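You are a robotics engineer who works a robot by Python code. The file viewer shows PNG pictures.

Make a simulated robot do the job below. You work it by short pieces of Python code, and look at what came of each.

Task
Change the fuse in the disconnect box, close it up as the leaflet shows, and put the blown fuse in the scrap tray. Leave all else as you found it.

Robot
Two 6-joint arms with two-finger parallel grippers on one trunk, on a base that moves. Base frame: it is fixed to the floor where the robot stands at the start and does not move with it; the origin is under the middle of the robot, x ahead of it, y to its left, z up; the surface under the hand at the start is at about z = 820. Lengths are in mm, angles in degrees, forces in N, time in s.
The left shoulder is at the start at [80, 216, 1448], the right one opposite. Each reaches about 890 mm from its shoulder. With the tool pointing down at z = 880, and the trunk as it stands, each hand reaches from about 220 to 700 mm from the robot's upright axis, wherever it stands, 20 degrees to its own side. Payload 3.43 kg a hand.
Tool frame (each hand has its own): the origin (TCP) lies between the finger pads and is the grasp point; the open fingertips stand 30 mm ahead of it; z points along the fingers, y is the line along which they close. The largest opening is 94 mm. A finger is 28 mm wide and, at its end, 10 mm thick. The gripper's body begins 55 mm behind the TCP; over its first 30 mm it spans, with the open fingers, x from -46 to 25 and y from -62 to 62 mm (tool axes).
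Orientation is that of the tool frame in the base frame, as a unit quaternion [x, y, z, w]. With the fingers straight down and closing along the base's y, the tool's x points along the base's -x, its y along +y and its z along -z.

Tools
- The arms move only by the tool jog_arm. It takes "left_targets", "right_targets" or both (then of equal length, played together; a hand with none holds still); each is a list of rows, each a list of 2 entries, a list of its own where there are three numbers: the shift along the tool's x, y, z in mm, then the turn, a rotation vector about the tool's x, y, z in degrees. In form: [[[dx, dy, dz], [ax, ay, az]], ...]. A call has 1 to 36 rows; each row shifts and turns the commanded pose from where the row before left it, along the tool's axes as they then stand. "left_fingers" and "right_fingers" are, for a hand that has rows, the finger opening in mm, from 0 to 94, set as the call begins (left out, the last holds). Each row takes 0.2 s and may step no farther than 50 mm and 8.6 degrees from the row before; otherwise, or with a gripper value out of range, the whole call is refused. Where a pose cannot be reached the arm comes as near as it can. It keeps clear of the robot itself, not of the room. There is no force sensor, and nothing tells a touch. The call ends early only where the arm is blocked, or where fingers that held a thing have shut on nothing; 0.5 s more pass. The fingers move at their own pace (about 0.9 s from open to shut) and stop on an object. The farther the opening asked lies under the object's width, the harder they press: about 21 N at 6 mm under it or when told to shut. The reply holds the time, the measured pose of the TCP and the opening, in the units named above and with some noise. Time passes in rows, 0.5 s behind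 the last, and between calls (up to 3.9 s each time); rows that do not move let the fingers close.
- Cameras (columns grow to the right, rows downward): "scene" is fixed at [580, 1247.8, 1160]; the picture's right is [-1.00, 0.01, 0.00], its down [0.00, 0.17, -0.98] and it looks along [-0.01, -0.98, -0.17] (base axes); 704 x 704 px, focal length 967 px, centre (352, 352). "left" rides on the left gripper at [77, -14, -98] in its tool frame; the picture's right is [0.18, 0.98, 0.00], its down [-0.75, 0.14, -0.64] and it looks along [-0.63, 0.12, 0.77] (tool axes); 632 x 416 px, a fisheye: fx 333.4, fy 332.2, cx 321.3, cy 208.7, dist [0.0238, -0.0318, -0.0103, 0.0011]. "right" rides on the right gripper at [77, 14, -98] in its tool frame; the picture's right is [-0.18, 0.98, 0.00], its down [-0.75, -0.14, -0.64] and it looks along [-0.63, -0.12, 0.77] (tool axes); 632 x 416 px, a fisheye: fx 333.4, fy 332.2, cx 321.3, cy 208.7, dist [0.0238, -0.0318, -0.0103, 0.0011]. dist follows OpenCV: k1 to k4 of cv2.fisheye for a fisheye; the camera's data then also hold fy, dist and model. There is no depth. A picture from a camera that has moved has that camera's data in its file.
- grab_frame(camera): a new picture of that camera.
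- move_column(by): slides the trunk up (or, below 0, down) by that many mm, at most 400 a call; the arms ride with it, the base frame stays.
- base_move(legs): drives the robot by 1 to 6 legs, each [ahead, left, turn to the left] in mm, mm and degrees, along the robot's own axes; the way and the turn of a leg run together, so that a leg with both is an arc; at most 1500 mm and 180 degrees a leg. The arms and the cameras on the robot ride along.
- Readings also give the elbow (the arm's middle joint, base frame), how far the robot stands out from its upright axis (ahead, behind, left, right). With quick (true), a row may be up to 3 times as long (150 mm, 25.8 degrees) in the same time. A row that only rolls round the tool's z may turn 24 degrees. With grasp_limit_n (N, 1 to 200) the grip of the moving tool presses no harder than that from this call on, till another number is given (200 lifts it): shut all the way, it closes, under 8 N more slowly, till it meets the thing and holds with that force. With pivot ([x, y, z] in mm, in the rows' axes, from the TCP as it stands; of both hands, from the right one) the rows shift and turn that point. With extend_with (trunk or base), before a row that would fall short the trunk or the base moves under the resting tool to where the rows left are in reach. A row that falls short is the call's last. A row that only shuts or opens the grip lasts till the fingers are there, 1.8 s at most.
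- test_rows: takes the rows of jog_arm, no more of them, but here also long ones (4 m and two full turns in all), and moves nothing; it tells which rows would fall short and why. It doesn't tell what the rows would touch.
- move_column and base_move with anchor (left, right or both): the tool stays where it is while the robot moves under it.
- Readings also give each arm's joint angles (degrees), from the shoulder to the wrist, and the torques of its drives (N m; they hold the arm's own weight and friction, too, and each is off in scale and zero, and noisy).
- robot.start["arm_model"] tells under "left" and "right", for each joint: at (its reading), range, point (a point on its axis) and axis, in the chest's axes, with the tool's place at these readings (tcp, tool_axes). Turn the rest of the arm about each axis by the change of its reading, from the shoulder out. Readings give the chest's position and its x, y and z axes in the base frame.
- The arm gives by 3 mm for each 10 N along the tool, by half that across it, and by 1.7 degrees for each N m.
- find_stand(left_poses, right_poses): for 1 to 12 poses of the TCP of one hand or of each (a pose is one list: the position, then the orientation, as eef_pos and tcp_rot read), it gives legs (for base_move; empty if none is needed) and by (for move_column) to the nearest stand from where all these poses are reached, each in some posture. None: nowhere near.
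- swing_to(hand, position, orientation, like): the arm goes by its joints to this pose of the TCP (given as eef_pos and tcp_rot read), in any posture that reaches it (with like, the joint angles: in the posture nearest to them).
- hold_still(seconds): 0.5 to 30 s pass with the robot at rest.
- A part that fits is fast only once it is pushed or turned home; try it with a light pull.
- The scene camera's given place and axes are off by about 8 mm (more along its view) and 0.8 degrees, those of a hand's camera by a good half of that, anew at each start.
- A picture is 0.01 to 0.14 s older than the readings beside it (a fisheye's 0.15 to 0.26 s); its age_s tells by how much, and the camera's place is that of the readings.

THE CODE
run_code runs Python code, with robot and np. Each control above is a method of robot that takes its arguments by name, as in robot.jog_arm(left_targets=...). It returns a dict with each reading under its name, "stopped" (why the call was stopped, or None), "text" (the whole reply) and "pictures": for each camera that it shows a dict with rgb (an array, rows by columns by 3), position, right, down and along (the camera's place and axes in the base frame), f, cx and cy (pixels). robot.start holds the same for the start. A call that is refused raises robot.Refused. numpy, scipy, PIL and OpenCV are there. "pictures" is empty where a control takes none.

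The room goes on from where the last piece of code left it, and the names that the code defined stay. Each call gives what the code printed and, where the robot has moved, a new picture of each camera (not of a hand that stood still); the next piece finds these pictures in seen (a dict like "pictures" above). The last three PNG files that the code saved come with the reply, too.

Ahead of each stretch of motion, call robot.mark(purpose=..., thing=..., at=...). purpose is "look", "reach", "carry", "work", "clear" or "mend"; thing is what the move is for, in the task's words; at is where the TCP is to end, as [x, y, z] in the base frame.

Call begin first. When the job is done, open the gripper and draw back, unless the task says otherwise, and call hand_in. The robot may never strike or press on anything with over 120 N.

Request:
begin()

```text
The code runs in /workdir/runs/start0.
clock: 0.0
left_eef_pos: [425.5, 305.2, 978.7]
left_tcp_rot: [0.0, 1.0, 0.001, 0.0]
left_opening: 93.8
left_joint angles: [14.6, 2.3, 0.0, 112.0, 0.0, -114.2, -14.5]
left_joint torques: [0.23, 8.55, 0.41, 8.2, 0.05, -0.04, -0.17]
left_elbow: [131.4, 230.5, 1084.7]
right_eef_pos: [603.3, -92.4, 978.3]
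right_tcp_rot: [0.0, 1.0, 0.001, 0.0]
right_opening: 93.9
right_joint angles: [-13.1, 31.1, 0.0, 70.4, 0.0, -101.5, 13.1]
right_joint torques: [-0.4, 18.95, -1.47, 6.17, 0.0, -0.08, -0.18]
right_elbow: [293.4, -163.9, 1155.6]
trunk travel left (down, up): [-780.0, 60.0]
robot x, y, heading: [0.3, -0.3, 0.3]
stands out: [650.0, 332.0, 367.0, 304.0]
chest position: [1.2, -0.1, 1449.0]
chest axes: [[1.0, 0.0, -0.0002], [0.0, 1.0, 0.0], [0.0002, 0.0, 1.0]]
at 0 s; pictures: scene, right, left
```

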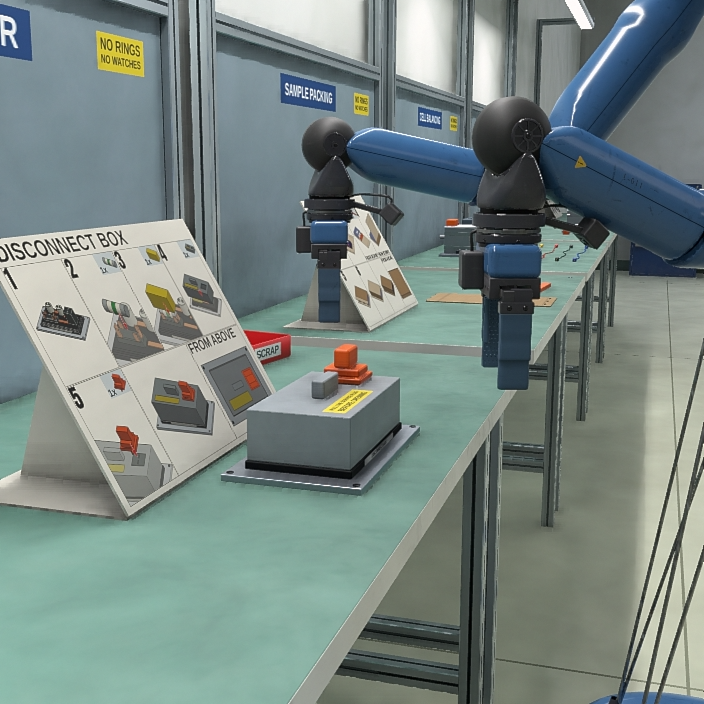

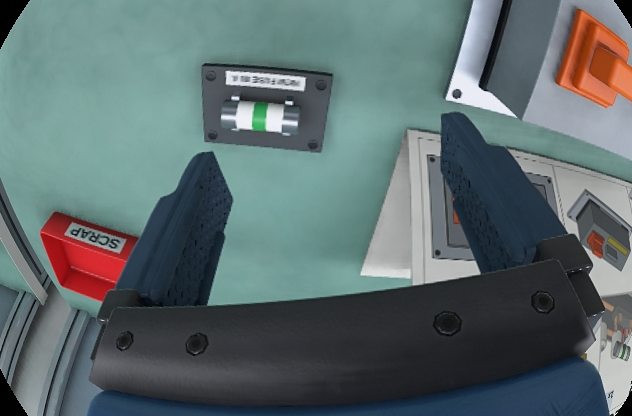

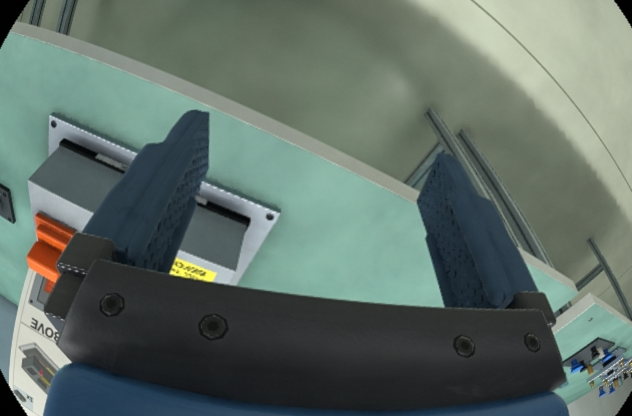

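```python
from PIL import Image
import cv2, json
st=robot.start
print(st.keys())
for k,v in st['pictures'].items():
    print(k,{a:(b if a!='rgb' else b.shape) for a,b in v.items()})
print(json.dumps(st['arm_model'],default=str)[:4000])
im=Image.fromarray(st['pictures']['scene']['rgb'])
im.crop((0,200,300,530)).resize((1350,1485),Image.LANCZOS).save('a.png')
im.crop((200,310,440,510)).resize((1440,1200),Image.LANCZOS).save('b.png')
Image.fromarray(st['pictures']['right']['rgb']).rotate(180).resize((1580,1040),Image.LANCZOS).save('c.png')
```

```text
dict_keys(['stopped', 'text', 'clock', 'left_eef_pos', 'left_tcp_rot', 'left_opening', 'left_joint angles', 'left_joint torques', 'left_elbow', 'right_eef_pos', 'right_tcp_rot', 'right_opening', 'right_joint angles', 'right_joint torques', 'right_elbow', 'trunk travel left (down, up)', 'robot x, y, heading', 'stands out', 'chest position', 'chest axes', 'pictures', 'arm_model'])
scene {'position': array([ 580. , 1247.8, 1160. ]), 'right': array([-0.9999,  0.0129,  0.    ]), 'down': array([ 0.0022,  0.1731, -0.9849]), 'along': array([-0.0127, -0.9848, -0.1731]), 'f': 967.1, 'cx': 352.0, 'cy': 352.0, 'age_s': 0.051, 'rgb': (704, 704, 3)}
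right {'position': array([ 527.3,  -78.8, 1075.6]), 'right': array([ 1.859e-01,  9.826e-01, -2.000e-04]), 'down': array([ 0.753 , -0.1424,  0.6424]), 'along': array([ 0.6312, -0.1195, -0.7664]), 'f': 333.4, 'cx': 321.3, 'cy': 208.7, 'fy': 332.2, 'dist': array([ 0.0238, -0.0318, -0.0103,  0.0011]), 'model': 'fisheye', 'age_s': 0.235, 'rgb': (416, 632, 3)}
left {'position': array([ 348.5,  291.3, 1075.4]), 'right': array([-0.1836,  0.9829, -0.0012]), 'down': array([0.7535, 0.1415, 0.642 ]), 'along': array([ 0.6313,  0.117 , -0.7667]), 'f': 333.4, 'cx': 321.3, 'cy': 208.7, 'fy': 332.2, 'dist': array([ 0.0238, -0.0318, -0.0103,  0.0011]), 'model': 'fisheye', 'age_s': 0.245, 'rgb': (416, 632, 3)}
{"left": {"at": [14.55, 2.25, 0.0, 111.98, 0.02, -114.22, -14.52], "range": [[-107.0, 107.0], [-66.0, 124.0], [0.0, 0.0], [2.0, 147.0], [-164.0, 164.0], [-115.0, 115.0], [-172.0, 172.0]], "point": [[79.6, 215.6, 102.1], [79.7, 215.6, 0.2], [83.8, 216.6, -108.4], [129.3, 228.5, -360.5], [233.7, 255.6, -352.5], [424.3, 305.0, -263.8], [424.3, 305.0, -333.8]], "axis": [[-0.0002, 0.0, 1.0], [0.2512, -0.9679, 0.0], [0.0, 0.0, 0.0], [0.2512, -0.9679, 0.0], [-0.8825, -0.2291, -0.4107], [0.2511, -0.968, 0.0004], [-0.0006, 0.0003, 1.0]], "slides": [false, false, false, false, false, false, false], "tcp": [424.4, 305.0, -468.8], "tool_axes": [[-1.0, -0.0003, -0.0006], [-0.0003, 1.0, -0.0003], [0.0006, -0.0003, -1.0]]}, "right": {"at": [-13.15, 31.11, 0.0, 70.39, -0.01, -101.5, 13.15], "range": [[-107.0, 107.0], [-66.0, 124.0], [0.0, 0.0], [2.0, 147.0], [-164.0, 164.0], [-115.0, 115.0], [-172.0, 172.0]], "point": [[79.6, -215.7, 102.1], [79.7, -215.7, 0.2], [134.4, -202.9, -92.9], [292.9, -165.9, -290.9], [397.1, -141.5, -306.9], [603.2, -93.4, -263.8], [603.2, -93.4, -333.8]], "axis": [[0.0002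, 0.0, -1.0], [0.2275, -0.9738, 0.0], [0.0, 0.0, 0.0], [0.2275, -0.9738, 0.0], [0.9542, 0.2229, 0.1995], [0.2275, -0.9738, 0.0001], [0.0002, -0.0001, -1.0]], "slides": [false, false, false, false, false, false, false], "tcp": [603.2, -93.4, -468.8], "tool_axes": [[-1.0, 0.0, -0.0002], [0.0, 1.0, -0.0001], [0.0002, -0.0001, -1.0]]}}
at 0 s; pictures: a.png, b.png, c.png
```

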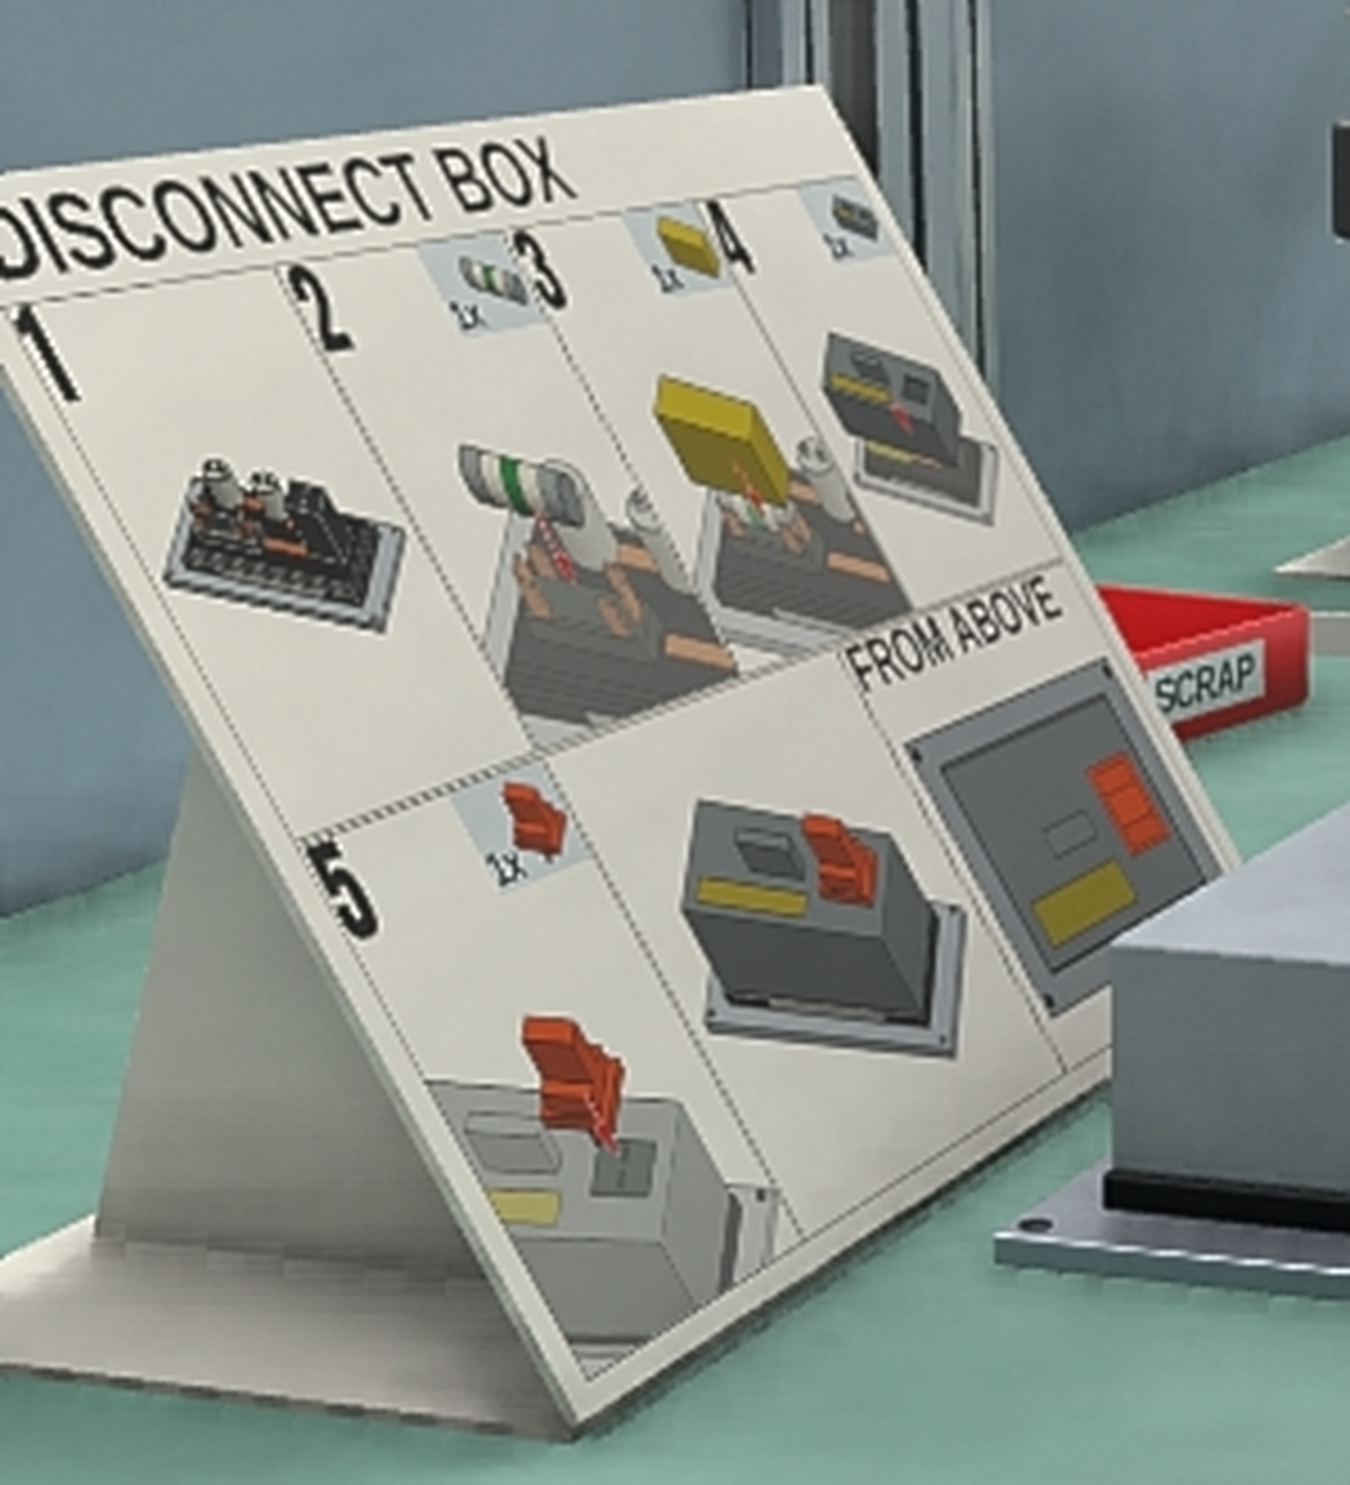

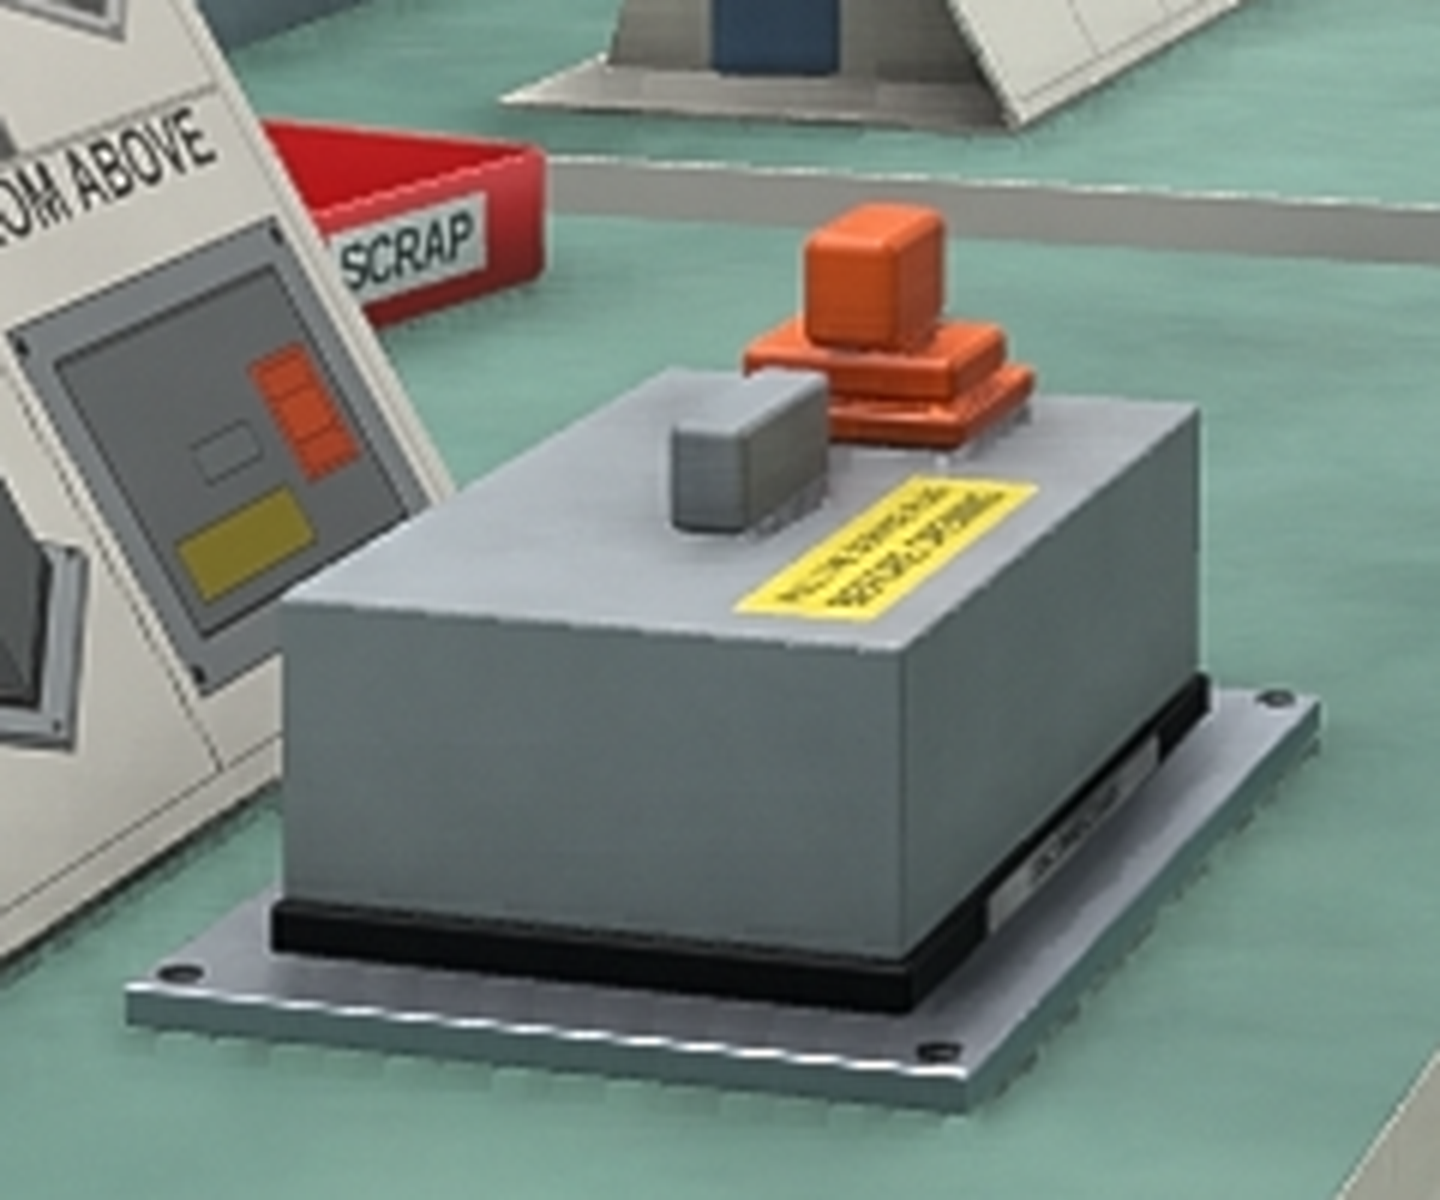

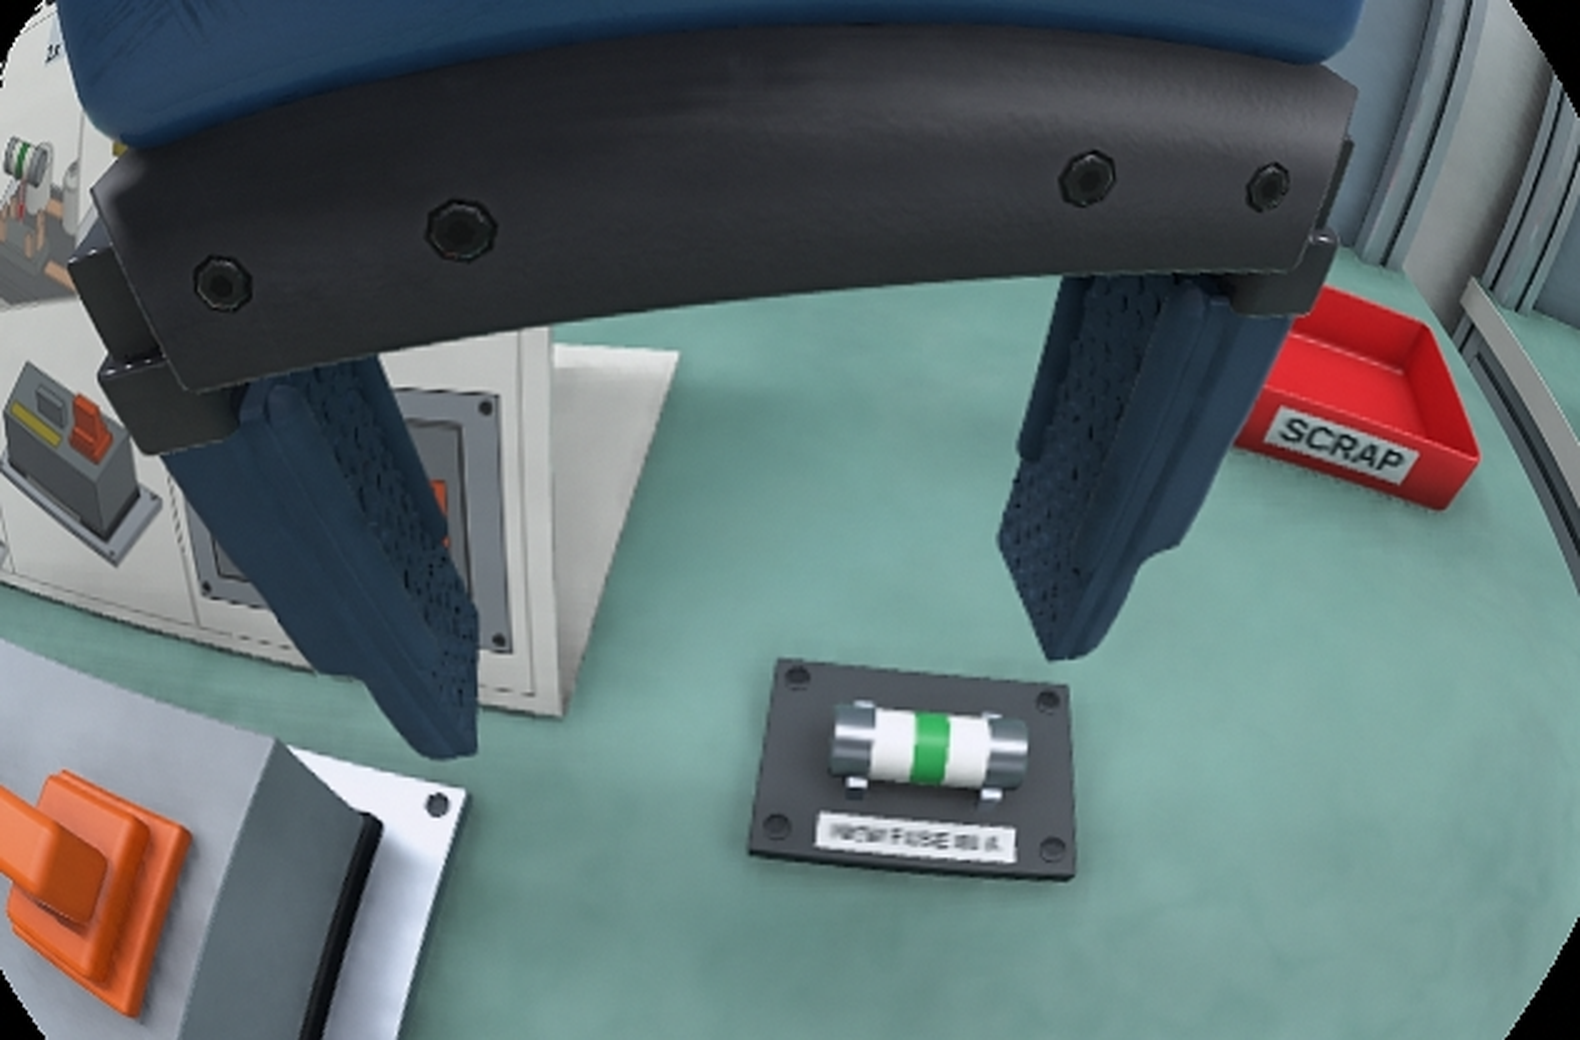

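```python
from scipy.spatial.transform import Rotation as Rot
from scipy.optimize import least_squares
from PIL import ImageDraw
np.set_printoptions(precision=2,suppress=True,linewidth=160)
def axes(c): return np.array([c['right'],c['down'],c['along']],float)
def ray(c,u,v):
    x=(u-c['cx'])/c['f']; y=(v-c['cy'])/c.get('fy',c['f'])
    if c.get('model')=='fisheye':
        td=np.hypot(x,y); k=c['dist']; t=td
        for i in range(30):
            f=t*(1+k[0]*t**2+k[1]*t**4+k[2]*t**6+k[3]*t**8)-td
            df=1+3*k[0]*t**2+5*k[1]*t**4+7*k[2]*t**6+9*k[3]*t**8
            t-=f/df
        d=np.array([x/td*np.sin(t),y/td*np.sin(t),np.cos(t)]) if td>1e-9 else np.array([0,0,1.])
    else:
        d=np.array([x,y,1.]); d/=np.linalg.norm(d)
    return axes(c).T@d
def proj(c,P):
    P=np.asarray(P,float); q=(P-c['position'])@axes(c).T
    if c.get('model')=='fisheye':
        r=np.hypot(q[...,0],q[...,1])+1e-12; t=np.arctan2(r,q[...,2]); k=c['dist']
        t=np.minimum(t,1.3)
        td=t*(1+k[0]*t**2+k[1]*t**4+k[2]*t**6+k[3]*t**8)
        x=q[...,0]/r*td; y=q[...,1]/r*td
    else:
        x=q[...,0]/q[...,2]; y=q[...,1]/q[...,2]
    return np.stack([c['cx']+c['f']*x,c['cy']+c.get('fy',c['f'])*y],-1)
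def onz(c,u,v,z):
    d=ray(c,u,v); p=np.array(c['position']); return p+d*(z-p[2])/d[2]
def tri(obs):
    A=np.zeros((3,3));b=np.zeros(3)
    for c,u,v in obs:
        d=ray(c,u,v);M=np.eye(3)-np.outer(d,d);A+=M;b+=M@c['position']
    P=np.linalg.solve(A,b)
    return P,[np.round(proj(c,P)-[u,v],1) for c,u,v in obs]
def plane(c,O,U,V,w,h,s):
    a,b=np.meshgrid(np.arange(int(w*s))/s,np.arange(int(h*s))/s)
    P=np.array(O,float)+a[...,None]*np.array(U,float)+b[...,None]*np.array(V,float)
    m=proj(c,P).astype(np.float32)
    return cv2.remap(c['rgb'],m[...,0],m[...,1],cv2.INTER_CUBIC)
def grab(cam,n=1):
    cs=[robot.grab_frame(camera=cam)['pictures'][cam] for i in range(n)]
    c=dict(cs[-1]); c['rgb']=np.mean([x['rgb'].astype(float) for x in cs],0).round().astype(np.uint8)
    for k in ['position','right','down','along']: c[k]=np.mean([x[k] for x in cs],0)
    return c
def zoom(c,box,s,name,pts=None,lines=None,grid=True,gamma=1.0):
    x0,y0,x1,y1=box
    rgb=c['rgb']
    if gamma!=1: rgb=(255*(rgb/255.)**gamma).astype(np.uint8)
    im=Image.fromarray(rgb).crop(box).resize(((x1-x0)*s,(y1-y0)*s),Image.BICUBIC)
    d=ImageDraw.Draw(im)
    T=lambda p:((p[0]-x0+.5)*s,(p[1]-y0+.5)*s)
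    if grid:
        stp=10 if s>=5 else 20
        for x in range((x0//stp+1)*stp,x1,stp):
            X=T((x,0))[0]; d.line([(X,0),(X,8)],fill=(255,255,0)); d.text((X-8,10),str(x),fill=(255,255,0))
            for y in range((y0//stp+1)*stp,y1,stp):
                Y=T((0,y))[1]; d.point([(X,Y),(X+1,Y),(X,Y+1),(X-1,Y),(X,Y-1)],fill=(255,0,255))
        for y in range((y0//stp+1)*stp,y1,stp):
            Y=T((0,y))[1]; d.line([(0,Y),(8,Y)],fill=(255,255,0)); d.text((10,Y-5),str(y),fill=(255,255,0))
    for P in (pts if pts is not None else []):
        X,Y=T(proj(c,P)); d.ellipse([X-3,Y-3,X+3,Y+3],outline=(0,255,255))
    for L in (lines or []):
        L=np.array(L,float)
        for A,B in zip(L[:-1],L[1:]):
            d.line([T(p) for p in proj(c,np.linspace(A,B,12))],fill=(0,255,255))
    im.save(name)
S0=grab('scene',6);R0=grab('right',4);L0=grab('left',4)
for c in (S0,R0,L0): print(c['position'],axes(c))
zoom(S0,(210,330,430,500),7,'a.png')
zoom(R0,(420,0,632,170),7,'b.png')
zoom(L0,(0,90,300,330),5,'c.png')
```

```text
[ 580.  1247.8 1160. ] [[-1.    0.01  0.  ]
 [ 0.    0.17 -0.98]
 [-0.01 -0.98 -0.17]]
[ 527.3  -78.8 1075.6] [[ 0.19  0.98 -0.  ]
 [ 0.75 -0.14  0.64]
 [ 0.63 -0.12 -0.77]]
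[ 348.5  291.3 1075.4] [[-0.18  0.98 -0.  ]
 [ 0.75  0.14  0.64]
 [ 0.63  0.12 -0.77]]
at 0 s; pictures: a.png, b.png, c.png
```

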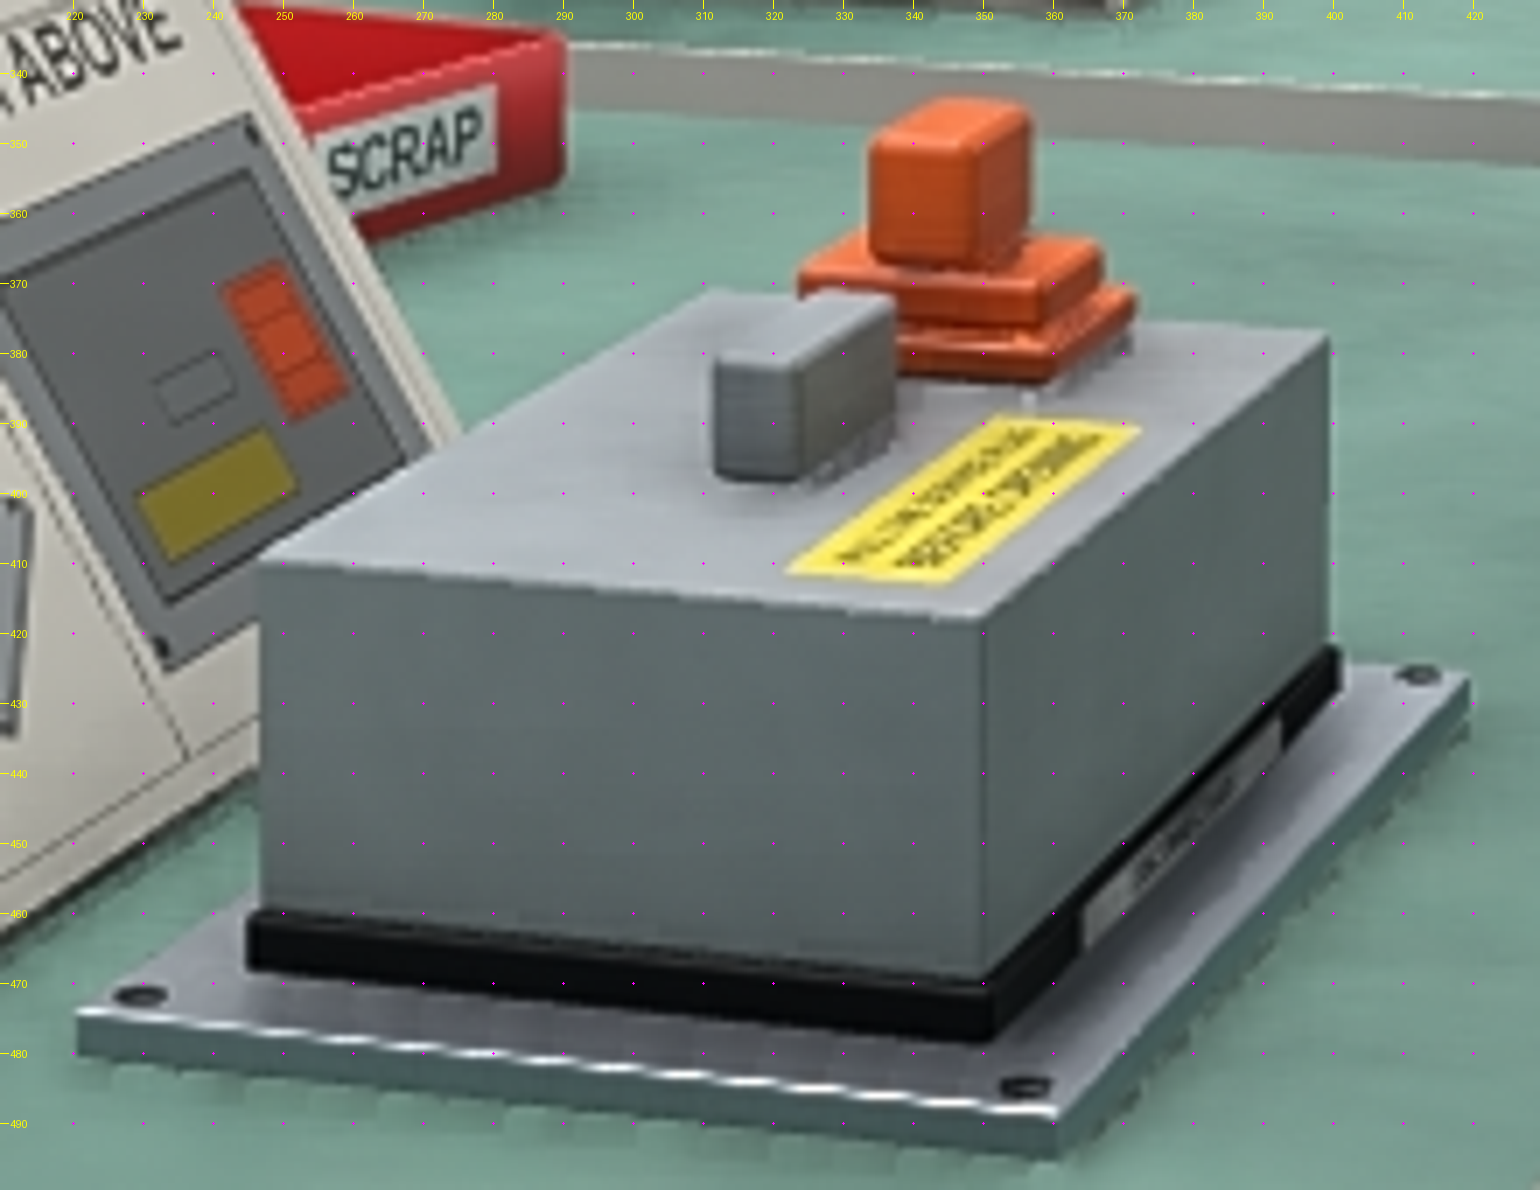

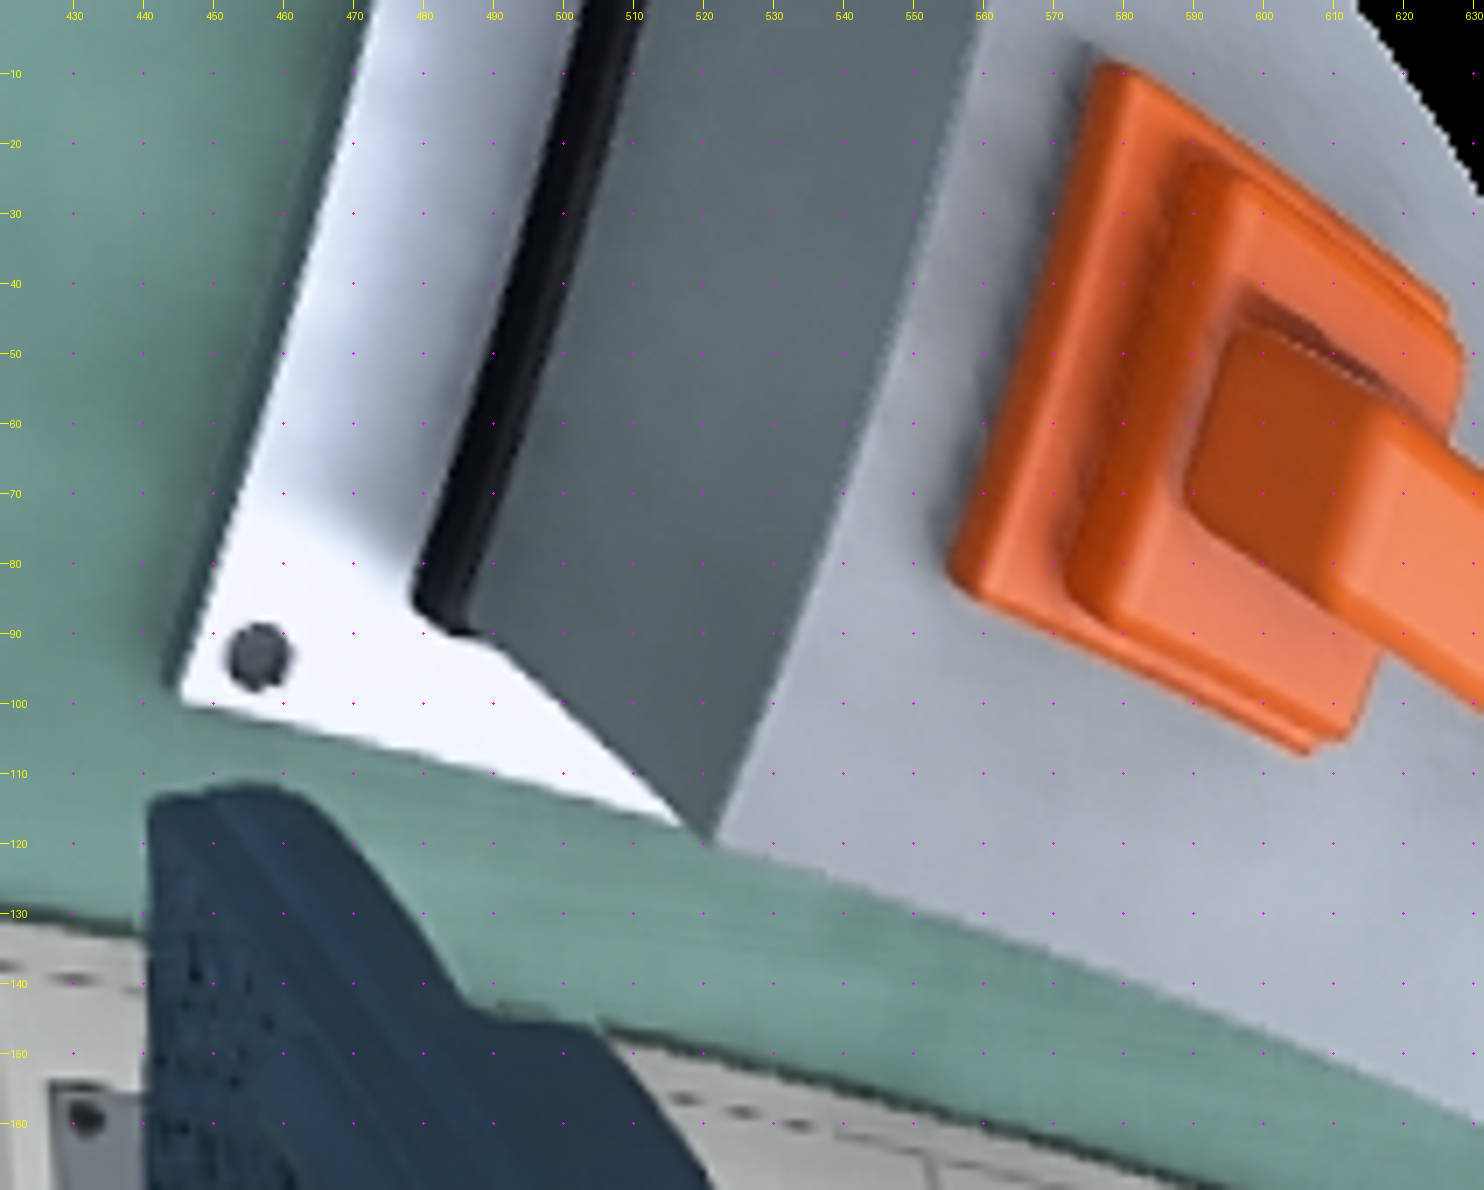

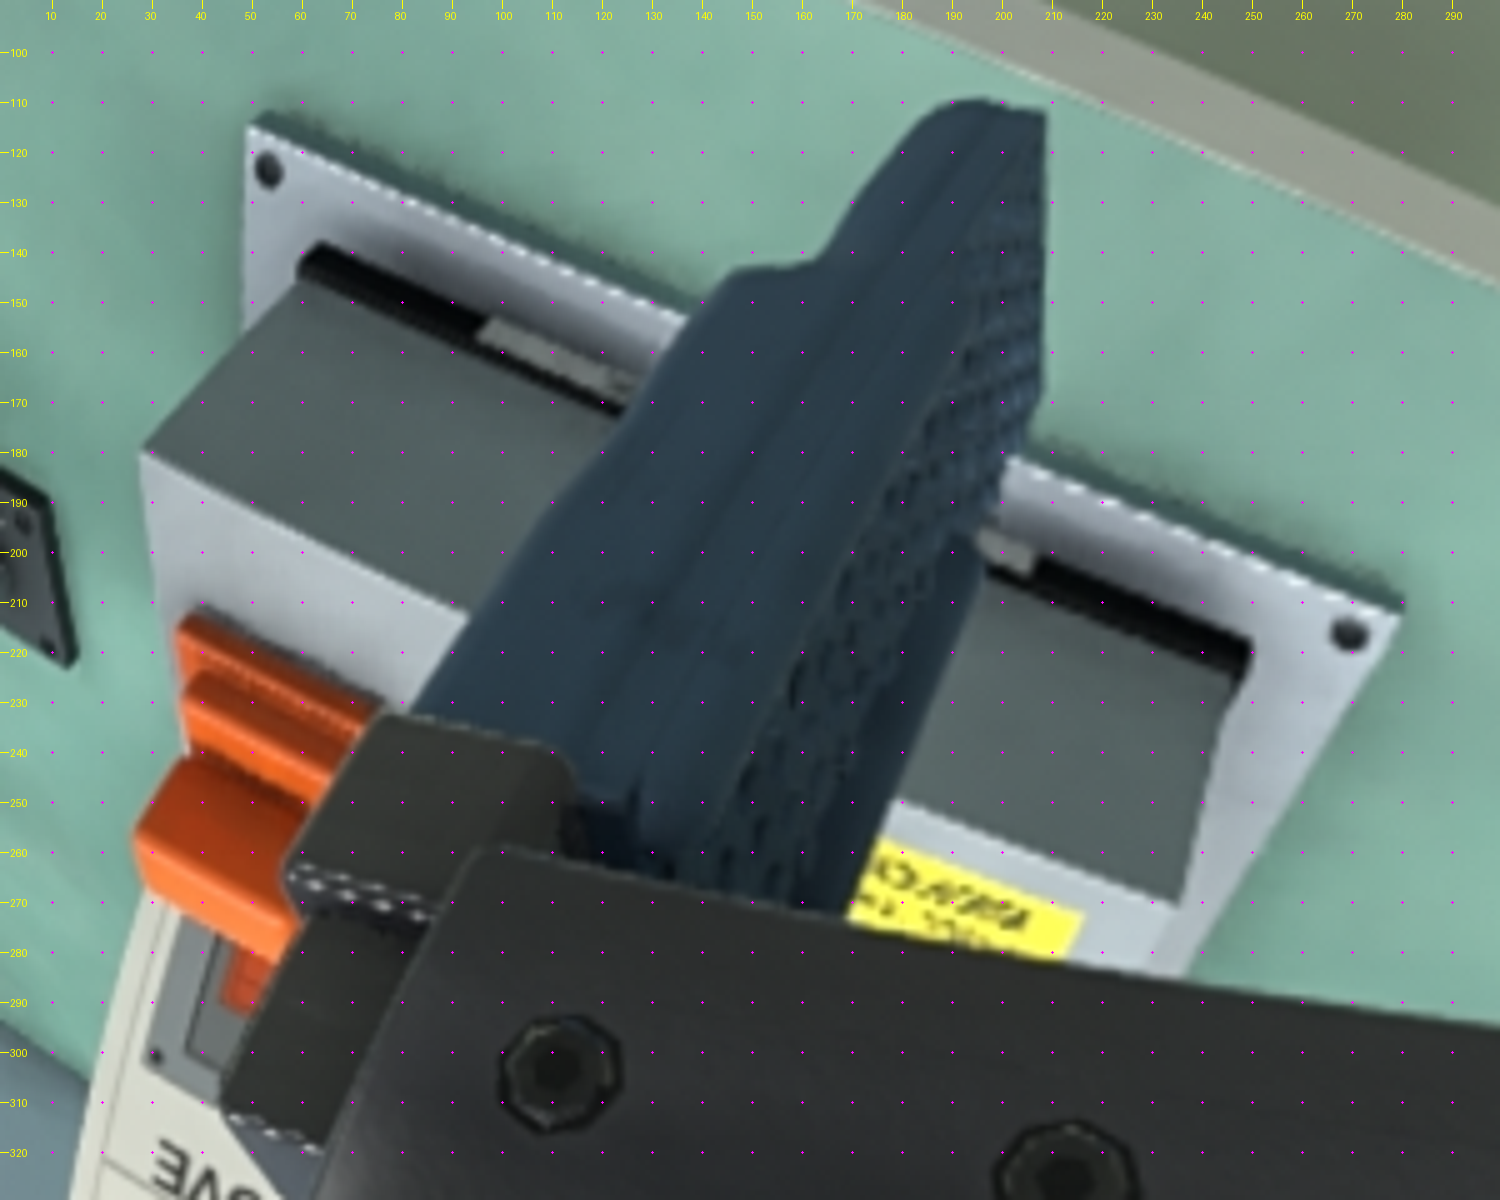

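```python
zoom(S0,(470,290,550,400),10,'a.png',gamma=0.6)
zoom(S0,(295,240,365,330),10,'b.png',gamma=0.6)
zoom(R0,(190,50,350,170),9,'c.png')
for h in ('left','right'):
    p=np.array(st[h+'_eef_pos'])
    for d in ([14,47,-30],[-14,47,-30],[14,-47,-30],[-14,-47,-30],[14,57,-30],[-14,57,-30]):
        print(h,d,proj(S0,p+d), proj(L0 if h=='left' else R0,p+d))
print(tri([(S0,356,484.7),(L0,269.3,216.3)]))
print(tri([(S0,412,425.8),(L0,53,123.5)]))
print(tri([(S0,350,418),(L0,235.5,271)]))
print(tri([(S0,399.3,377),(L0,27.5,179.5)]))
print(tri([(S0,311,371),(R0,521.3,120.5)]))
```

```text
left [14, 47, -30] [487.48 407.45] [408.64 200.35]
left [-14, 47, -30] [516.84 407.37] [428.75 152.89]
left [14, -47, -30] [473.94 386.85] [216.52 171.57]
left [-14, -47, -30] [500.62 386.78] [217.21 117.71]
left [14, 57, -30] [489.08 409.89] [426.63 203.29]
left [-14, 57, -30] [518.76 409.8 ] [447.93 157.08]
right [14, 47, -30] [312.14 340.73] [427.21 168.76]
right [-14, 47, -30] [332.82 340.68] [426.4  114.66]
right [14, -47, -30] [313.94 330.25] [234.91 197.88]
right [-14, -47, -30] [333.25 330.21] [214.81 150.2 ]
right [14, 57, -30] [311.94 341.93] [447.33 166.02]
right [-14, 57, -30] [332.77 341.89] [448.53 112.16]
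(array([560.33, 279.86, 846.48]), [array([2.9, 2.8]), array([-1.5,  4.2])])
(array([484.24,  62.07, 852.56]), [array([3.7, 3.2]), array([-2.3,  6.2])])
(array([566.52, 259.93, 911.97]), [array([2.7, 3.7]), array([-1.9,  5.6])])
(array([501.92,  73.44, 916.22]), [array([3.4, 4.5]), array([-2.9,  7.9])])
(array([615.38,  21.33, 918.66]), [array([1.4, 0.7]), array([0.3, 3.4])])
at 0 s; pictures: a.png, b.png, c.png
```

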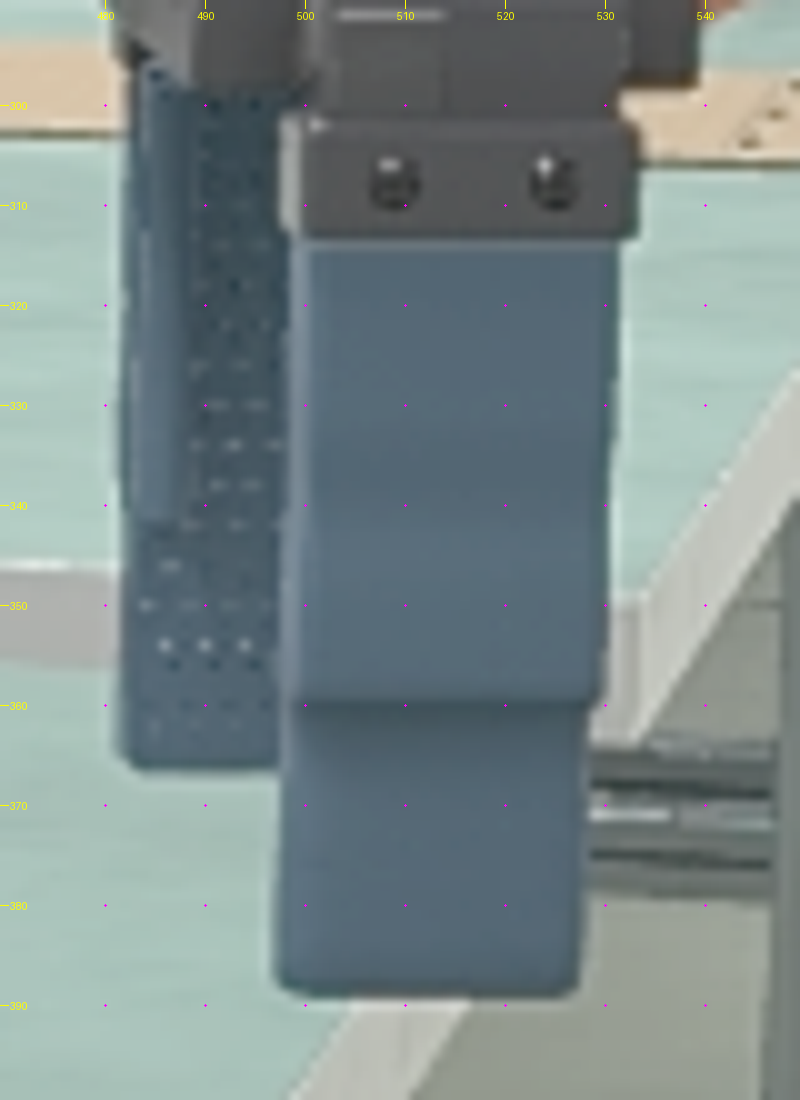

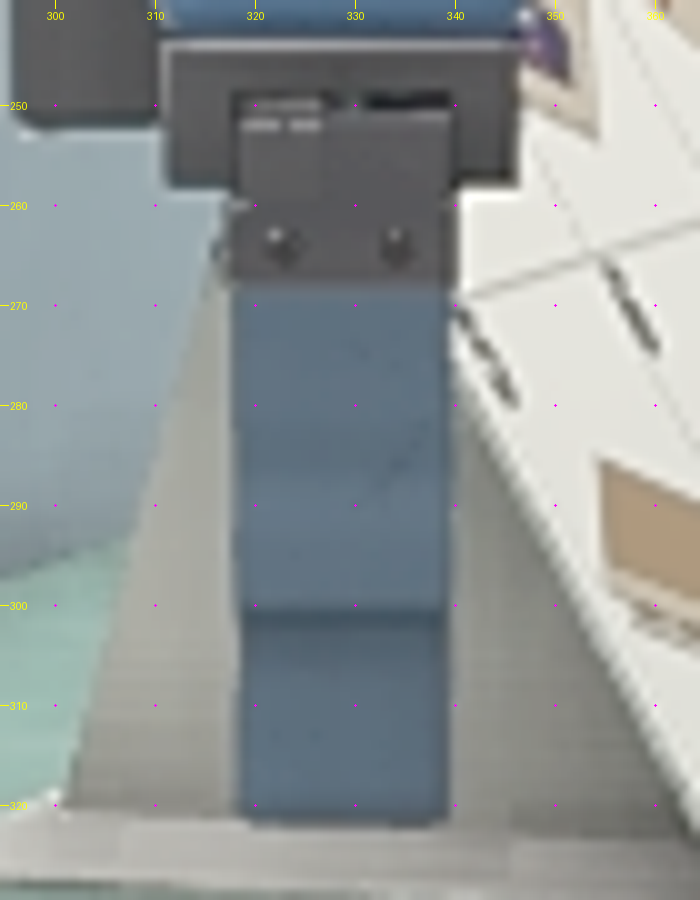

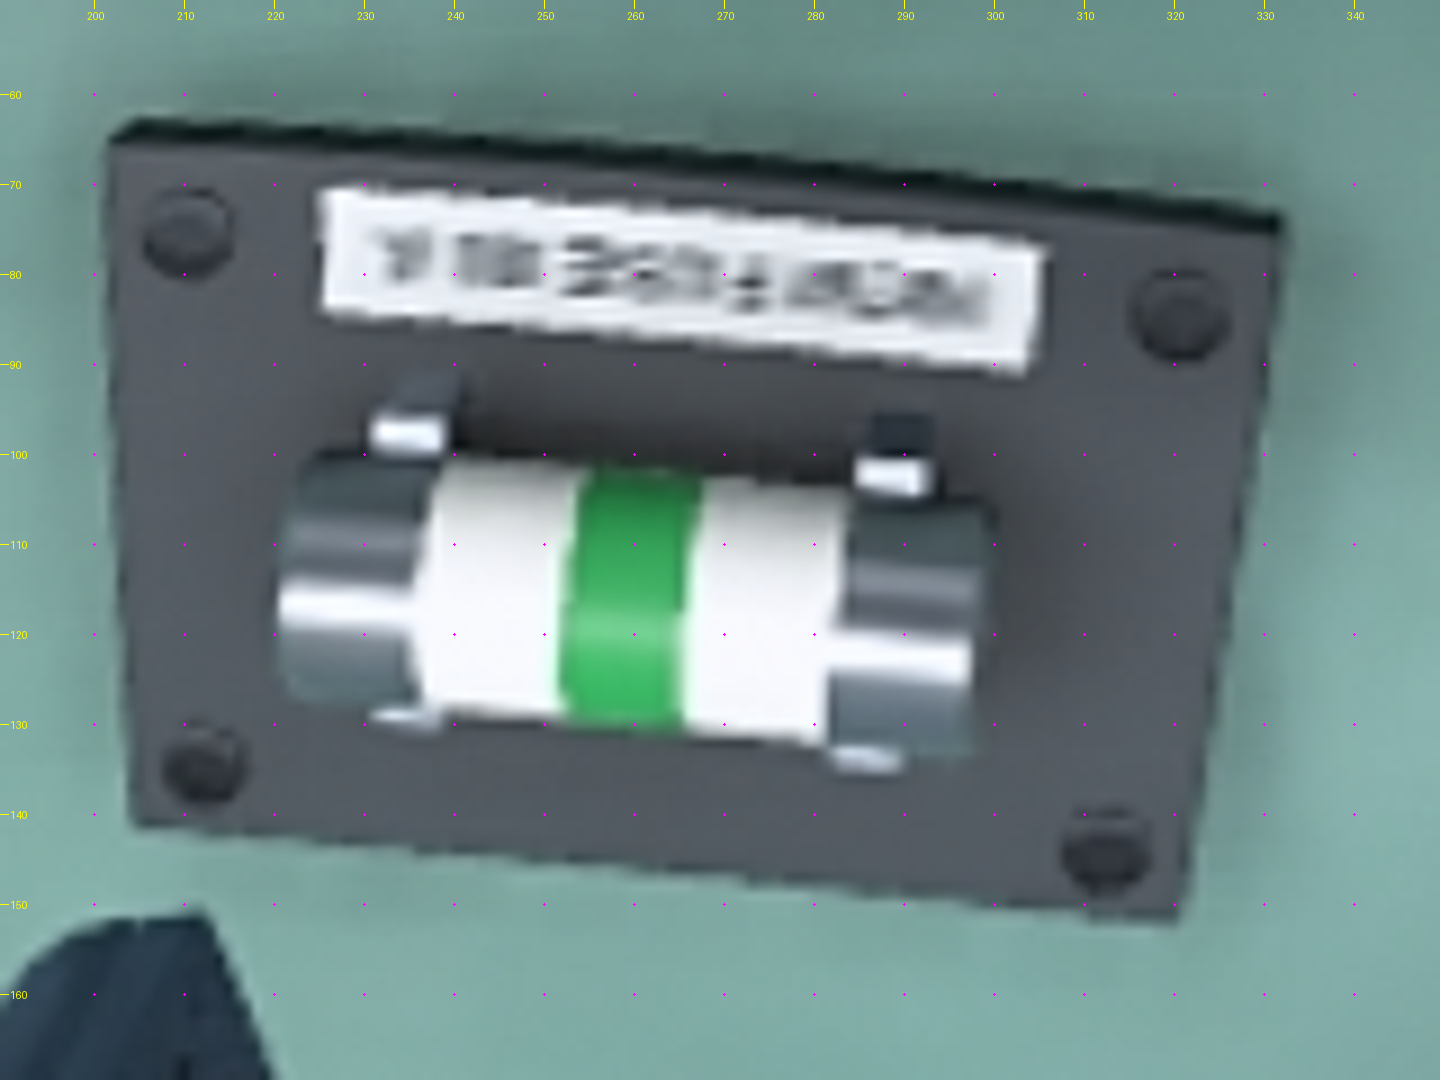

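```python
zoom(R0,(80,130,280,380),6,'a.png',gamma=0.55)
zoom(R0,(410,95,610,345),6,'b.png',gamma=0.55)
zoom(L0,(390,130,590,380),6,'c.png',gamma=0.55)
```

```text
at 0 s; pictures: a.png, b.png, c.png
```

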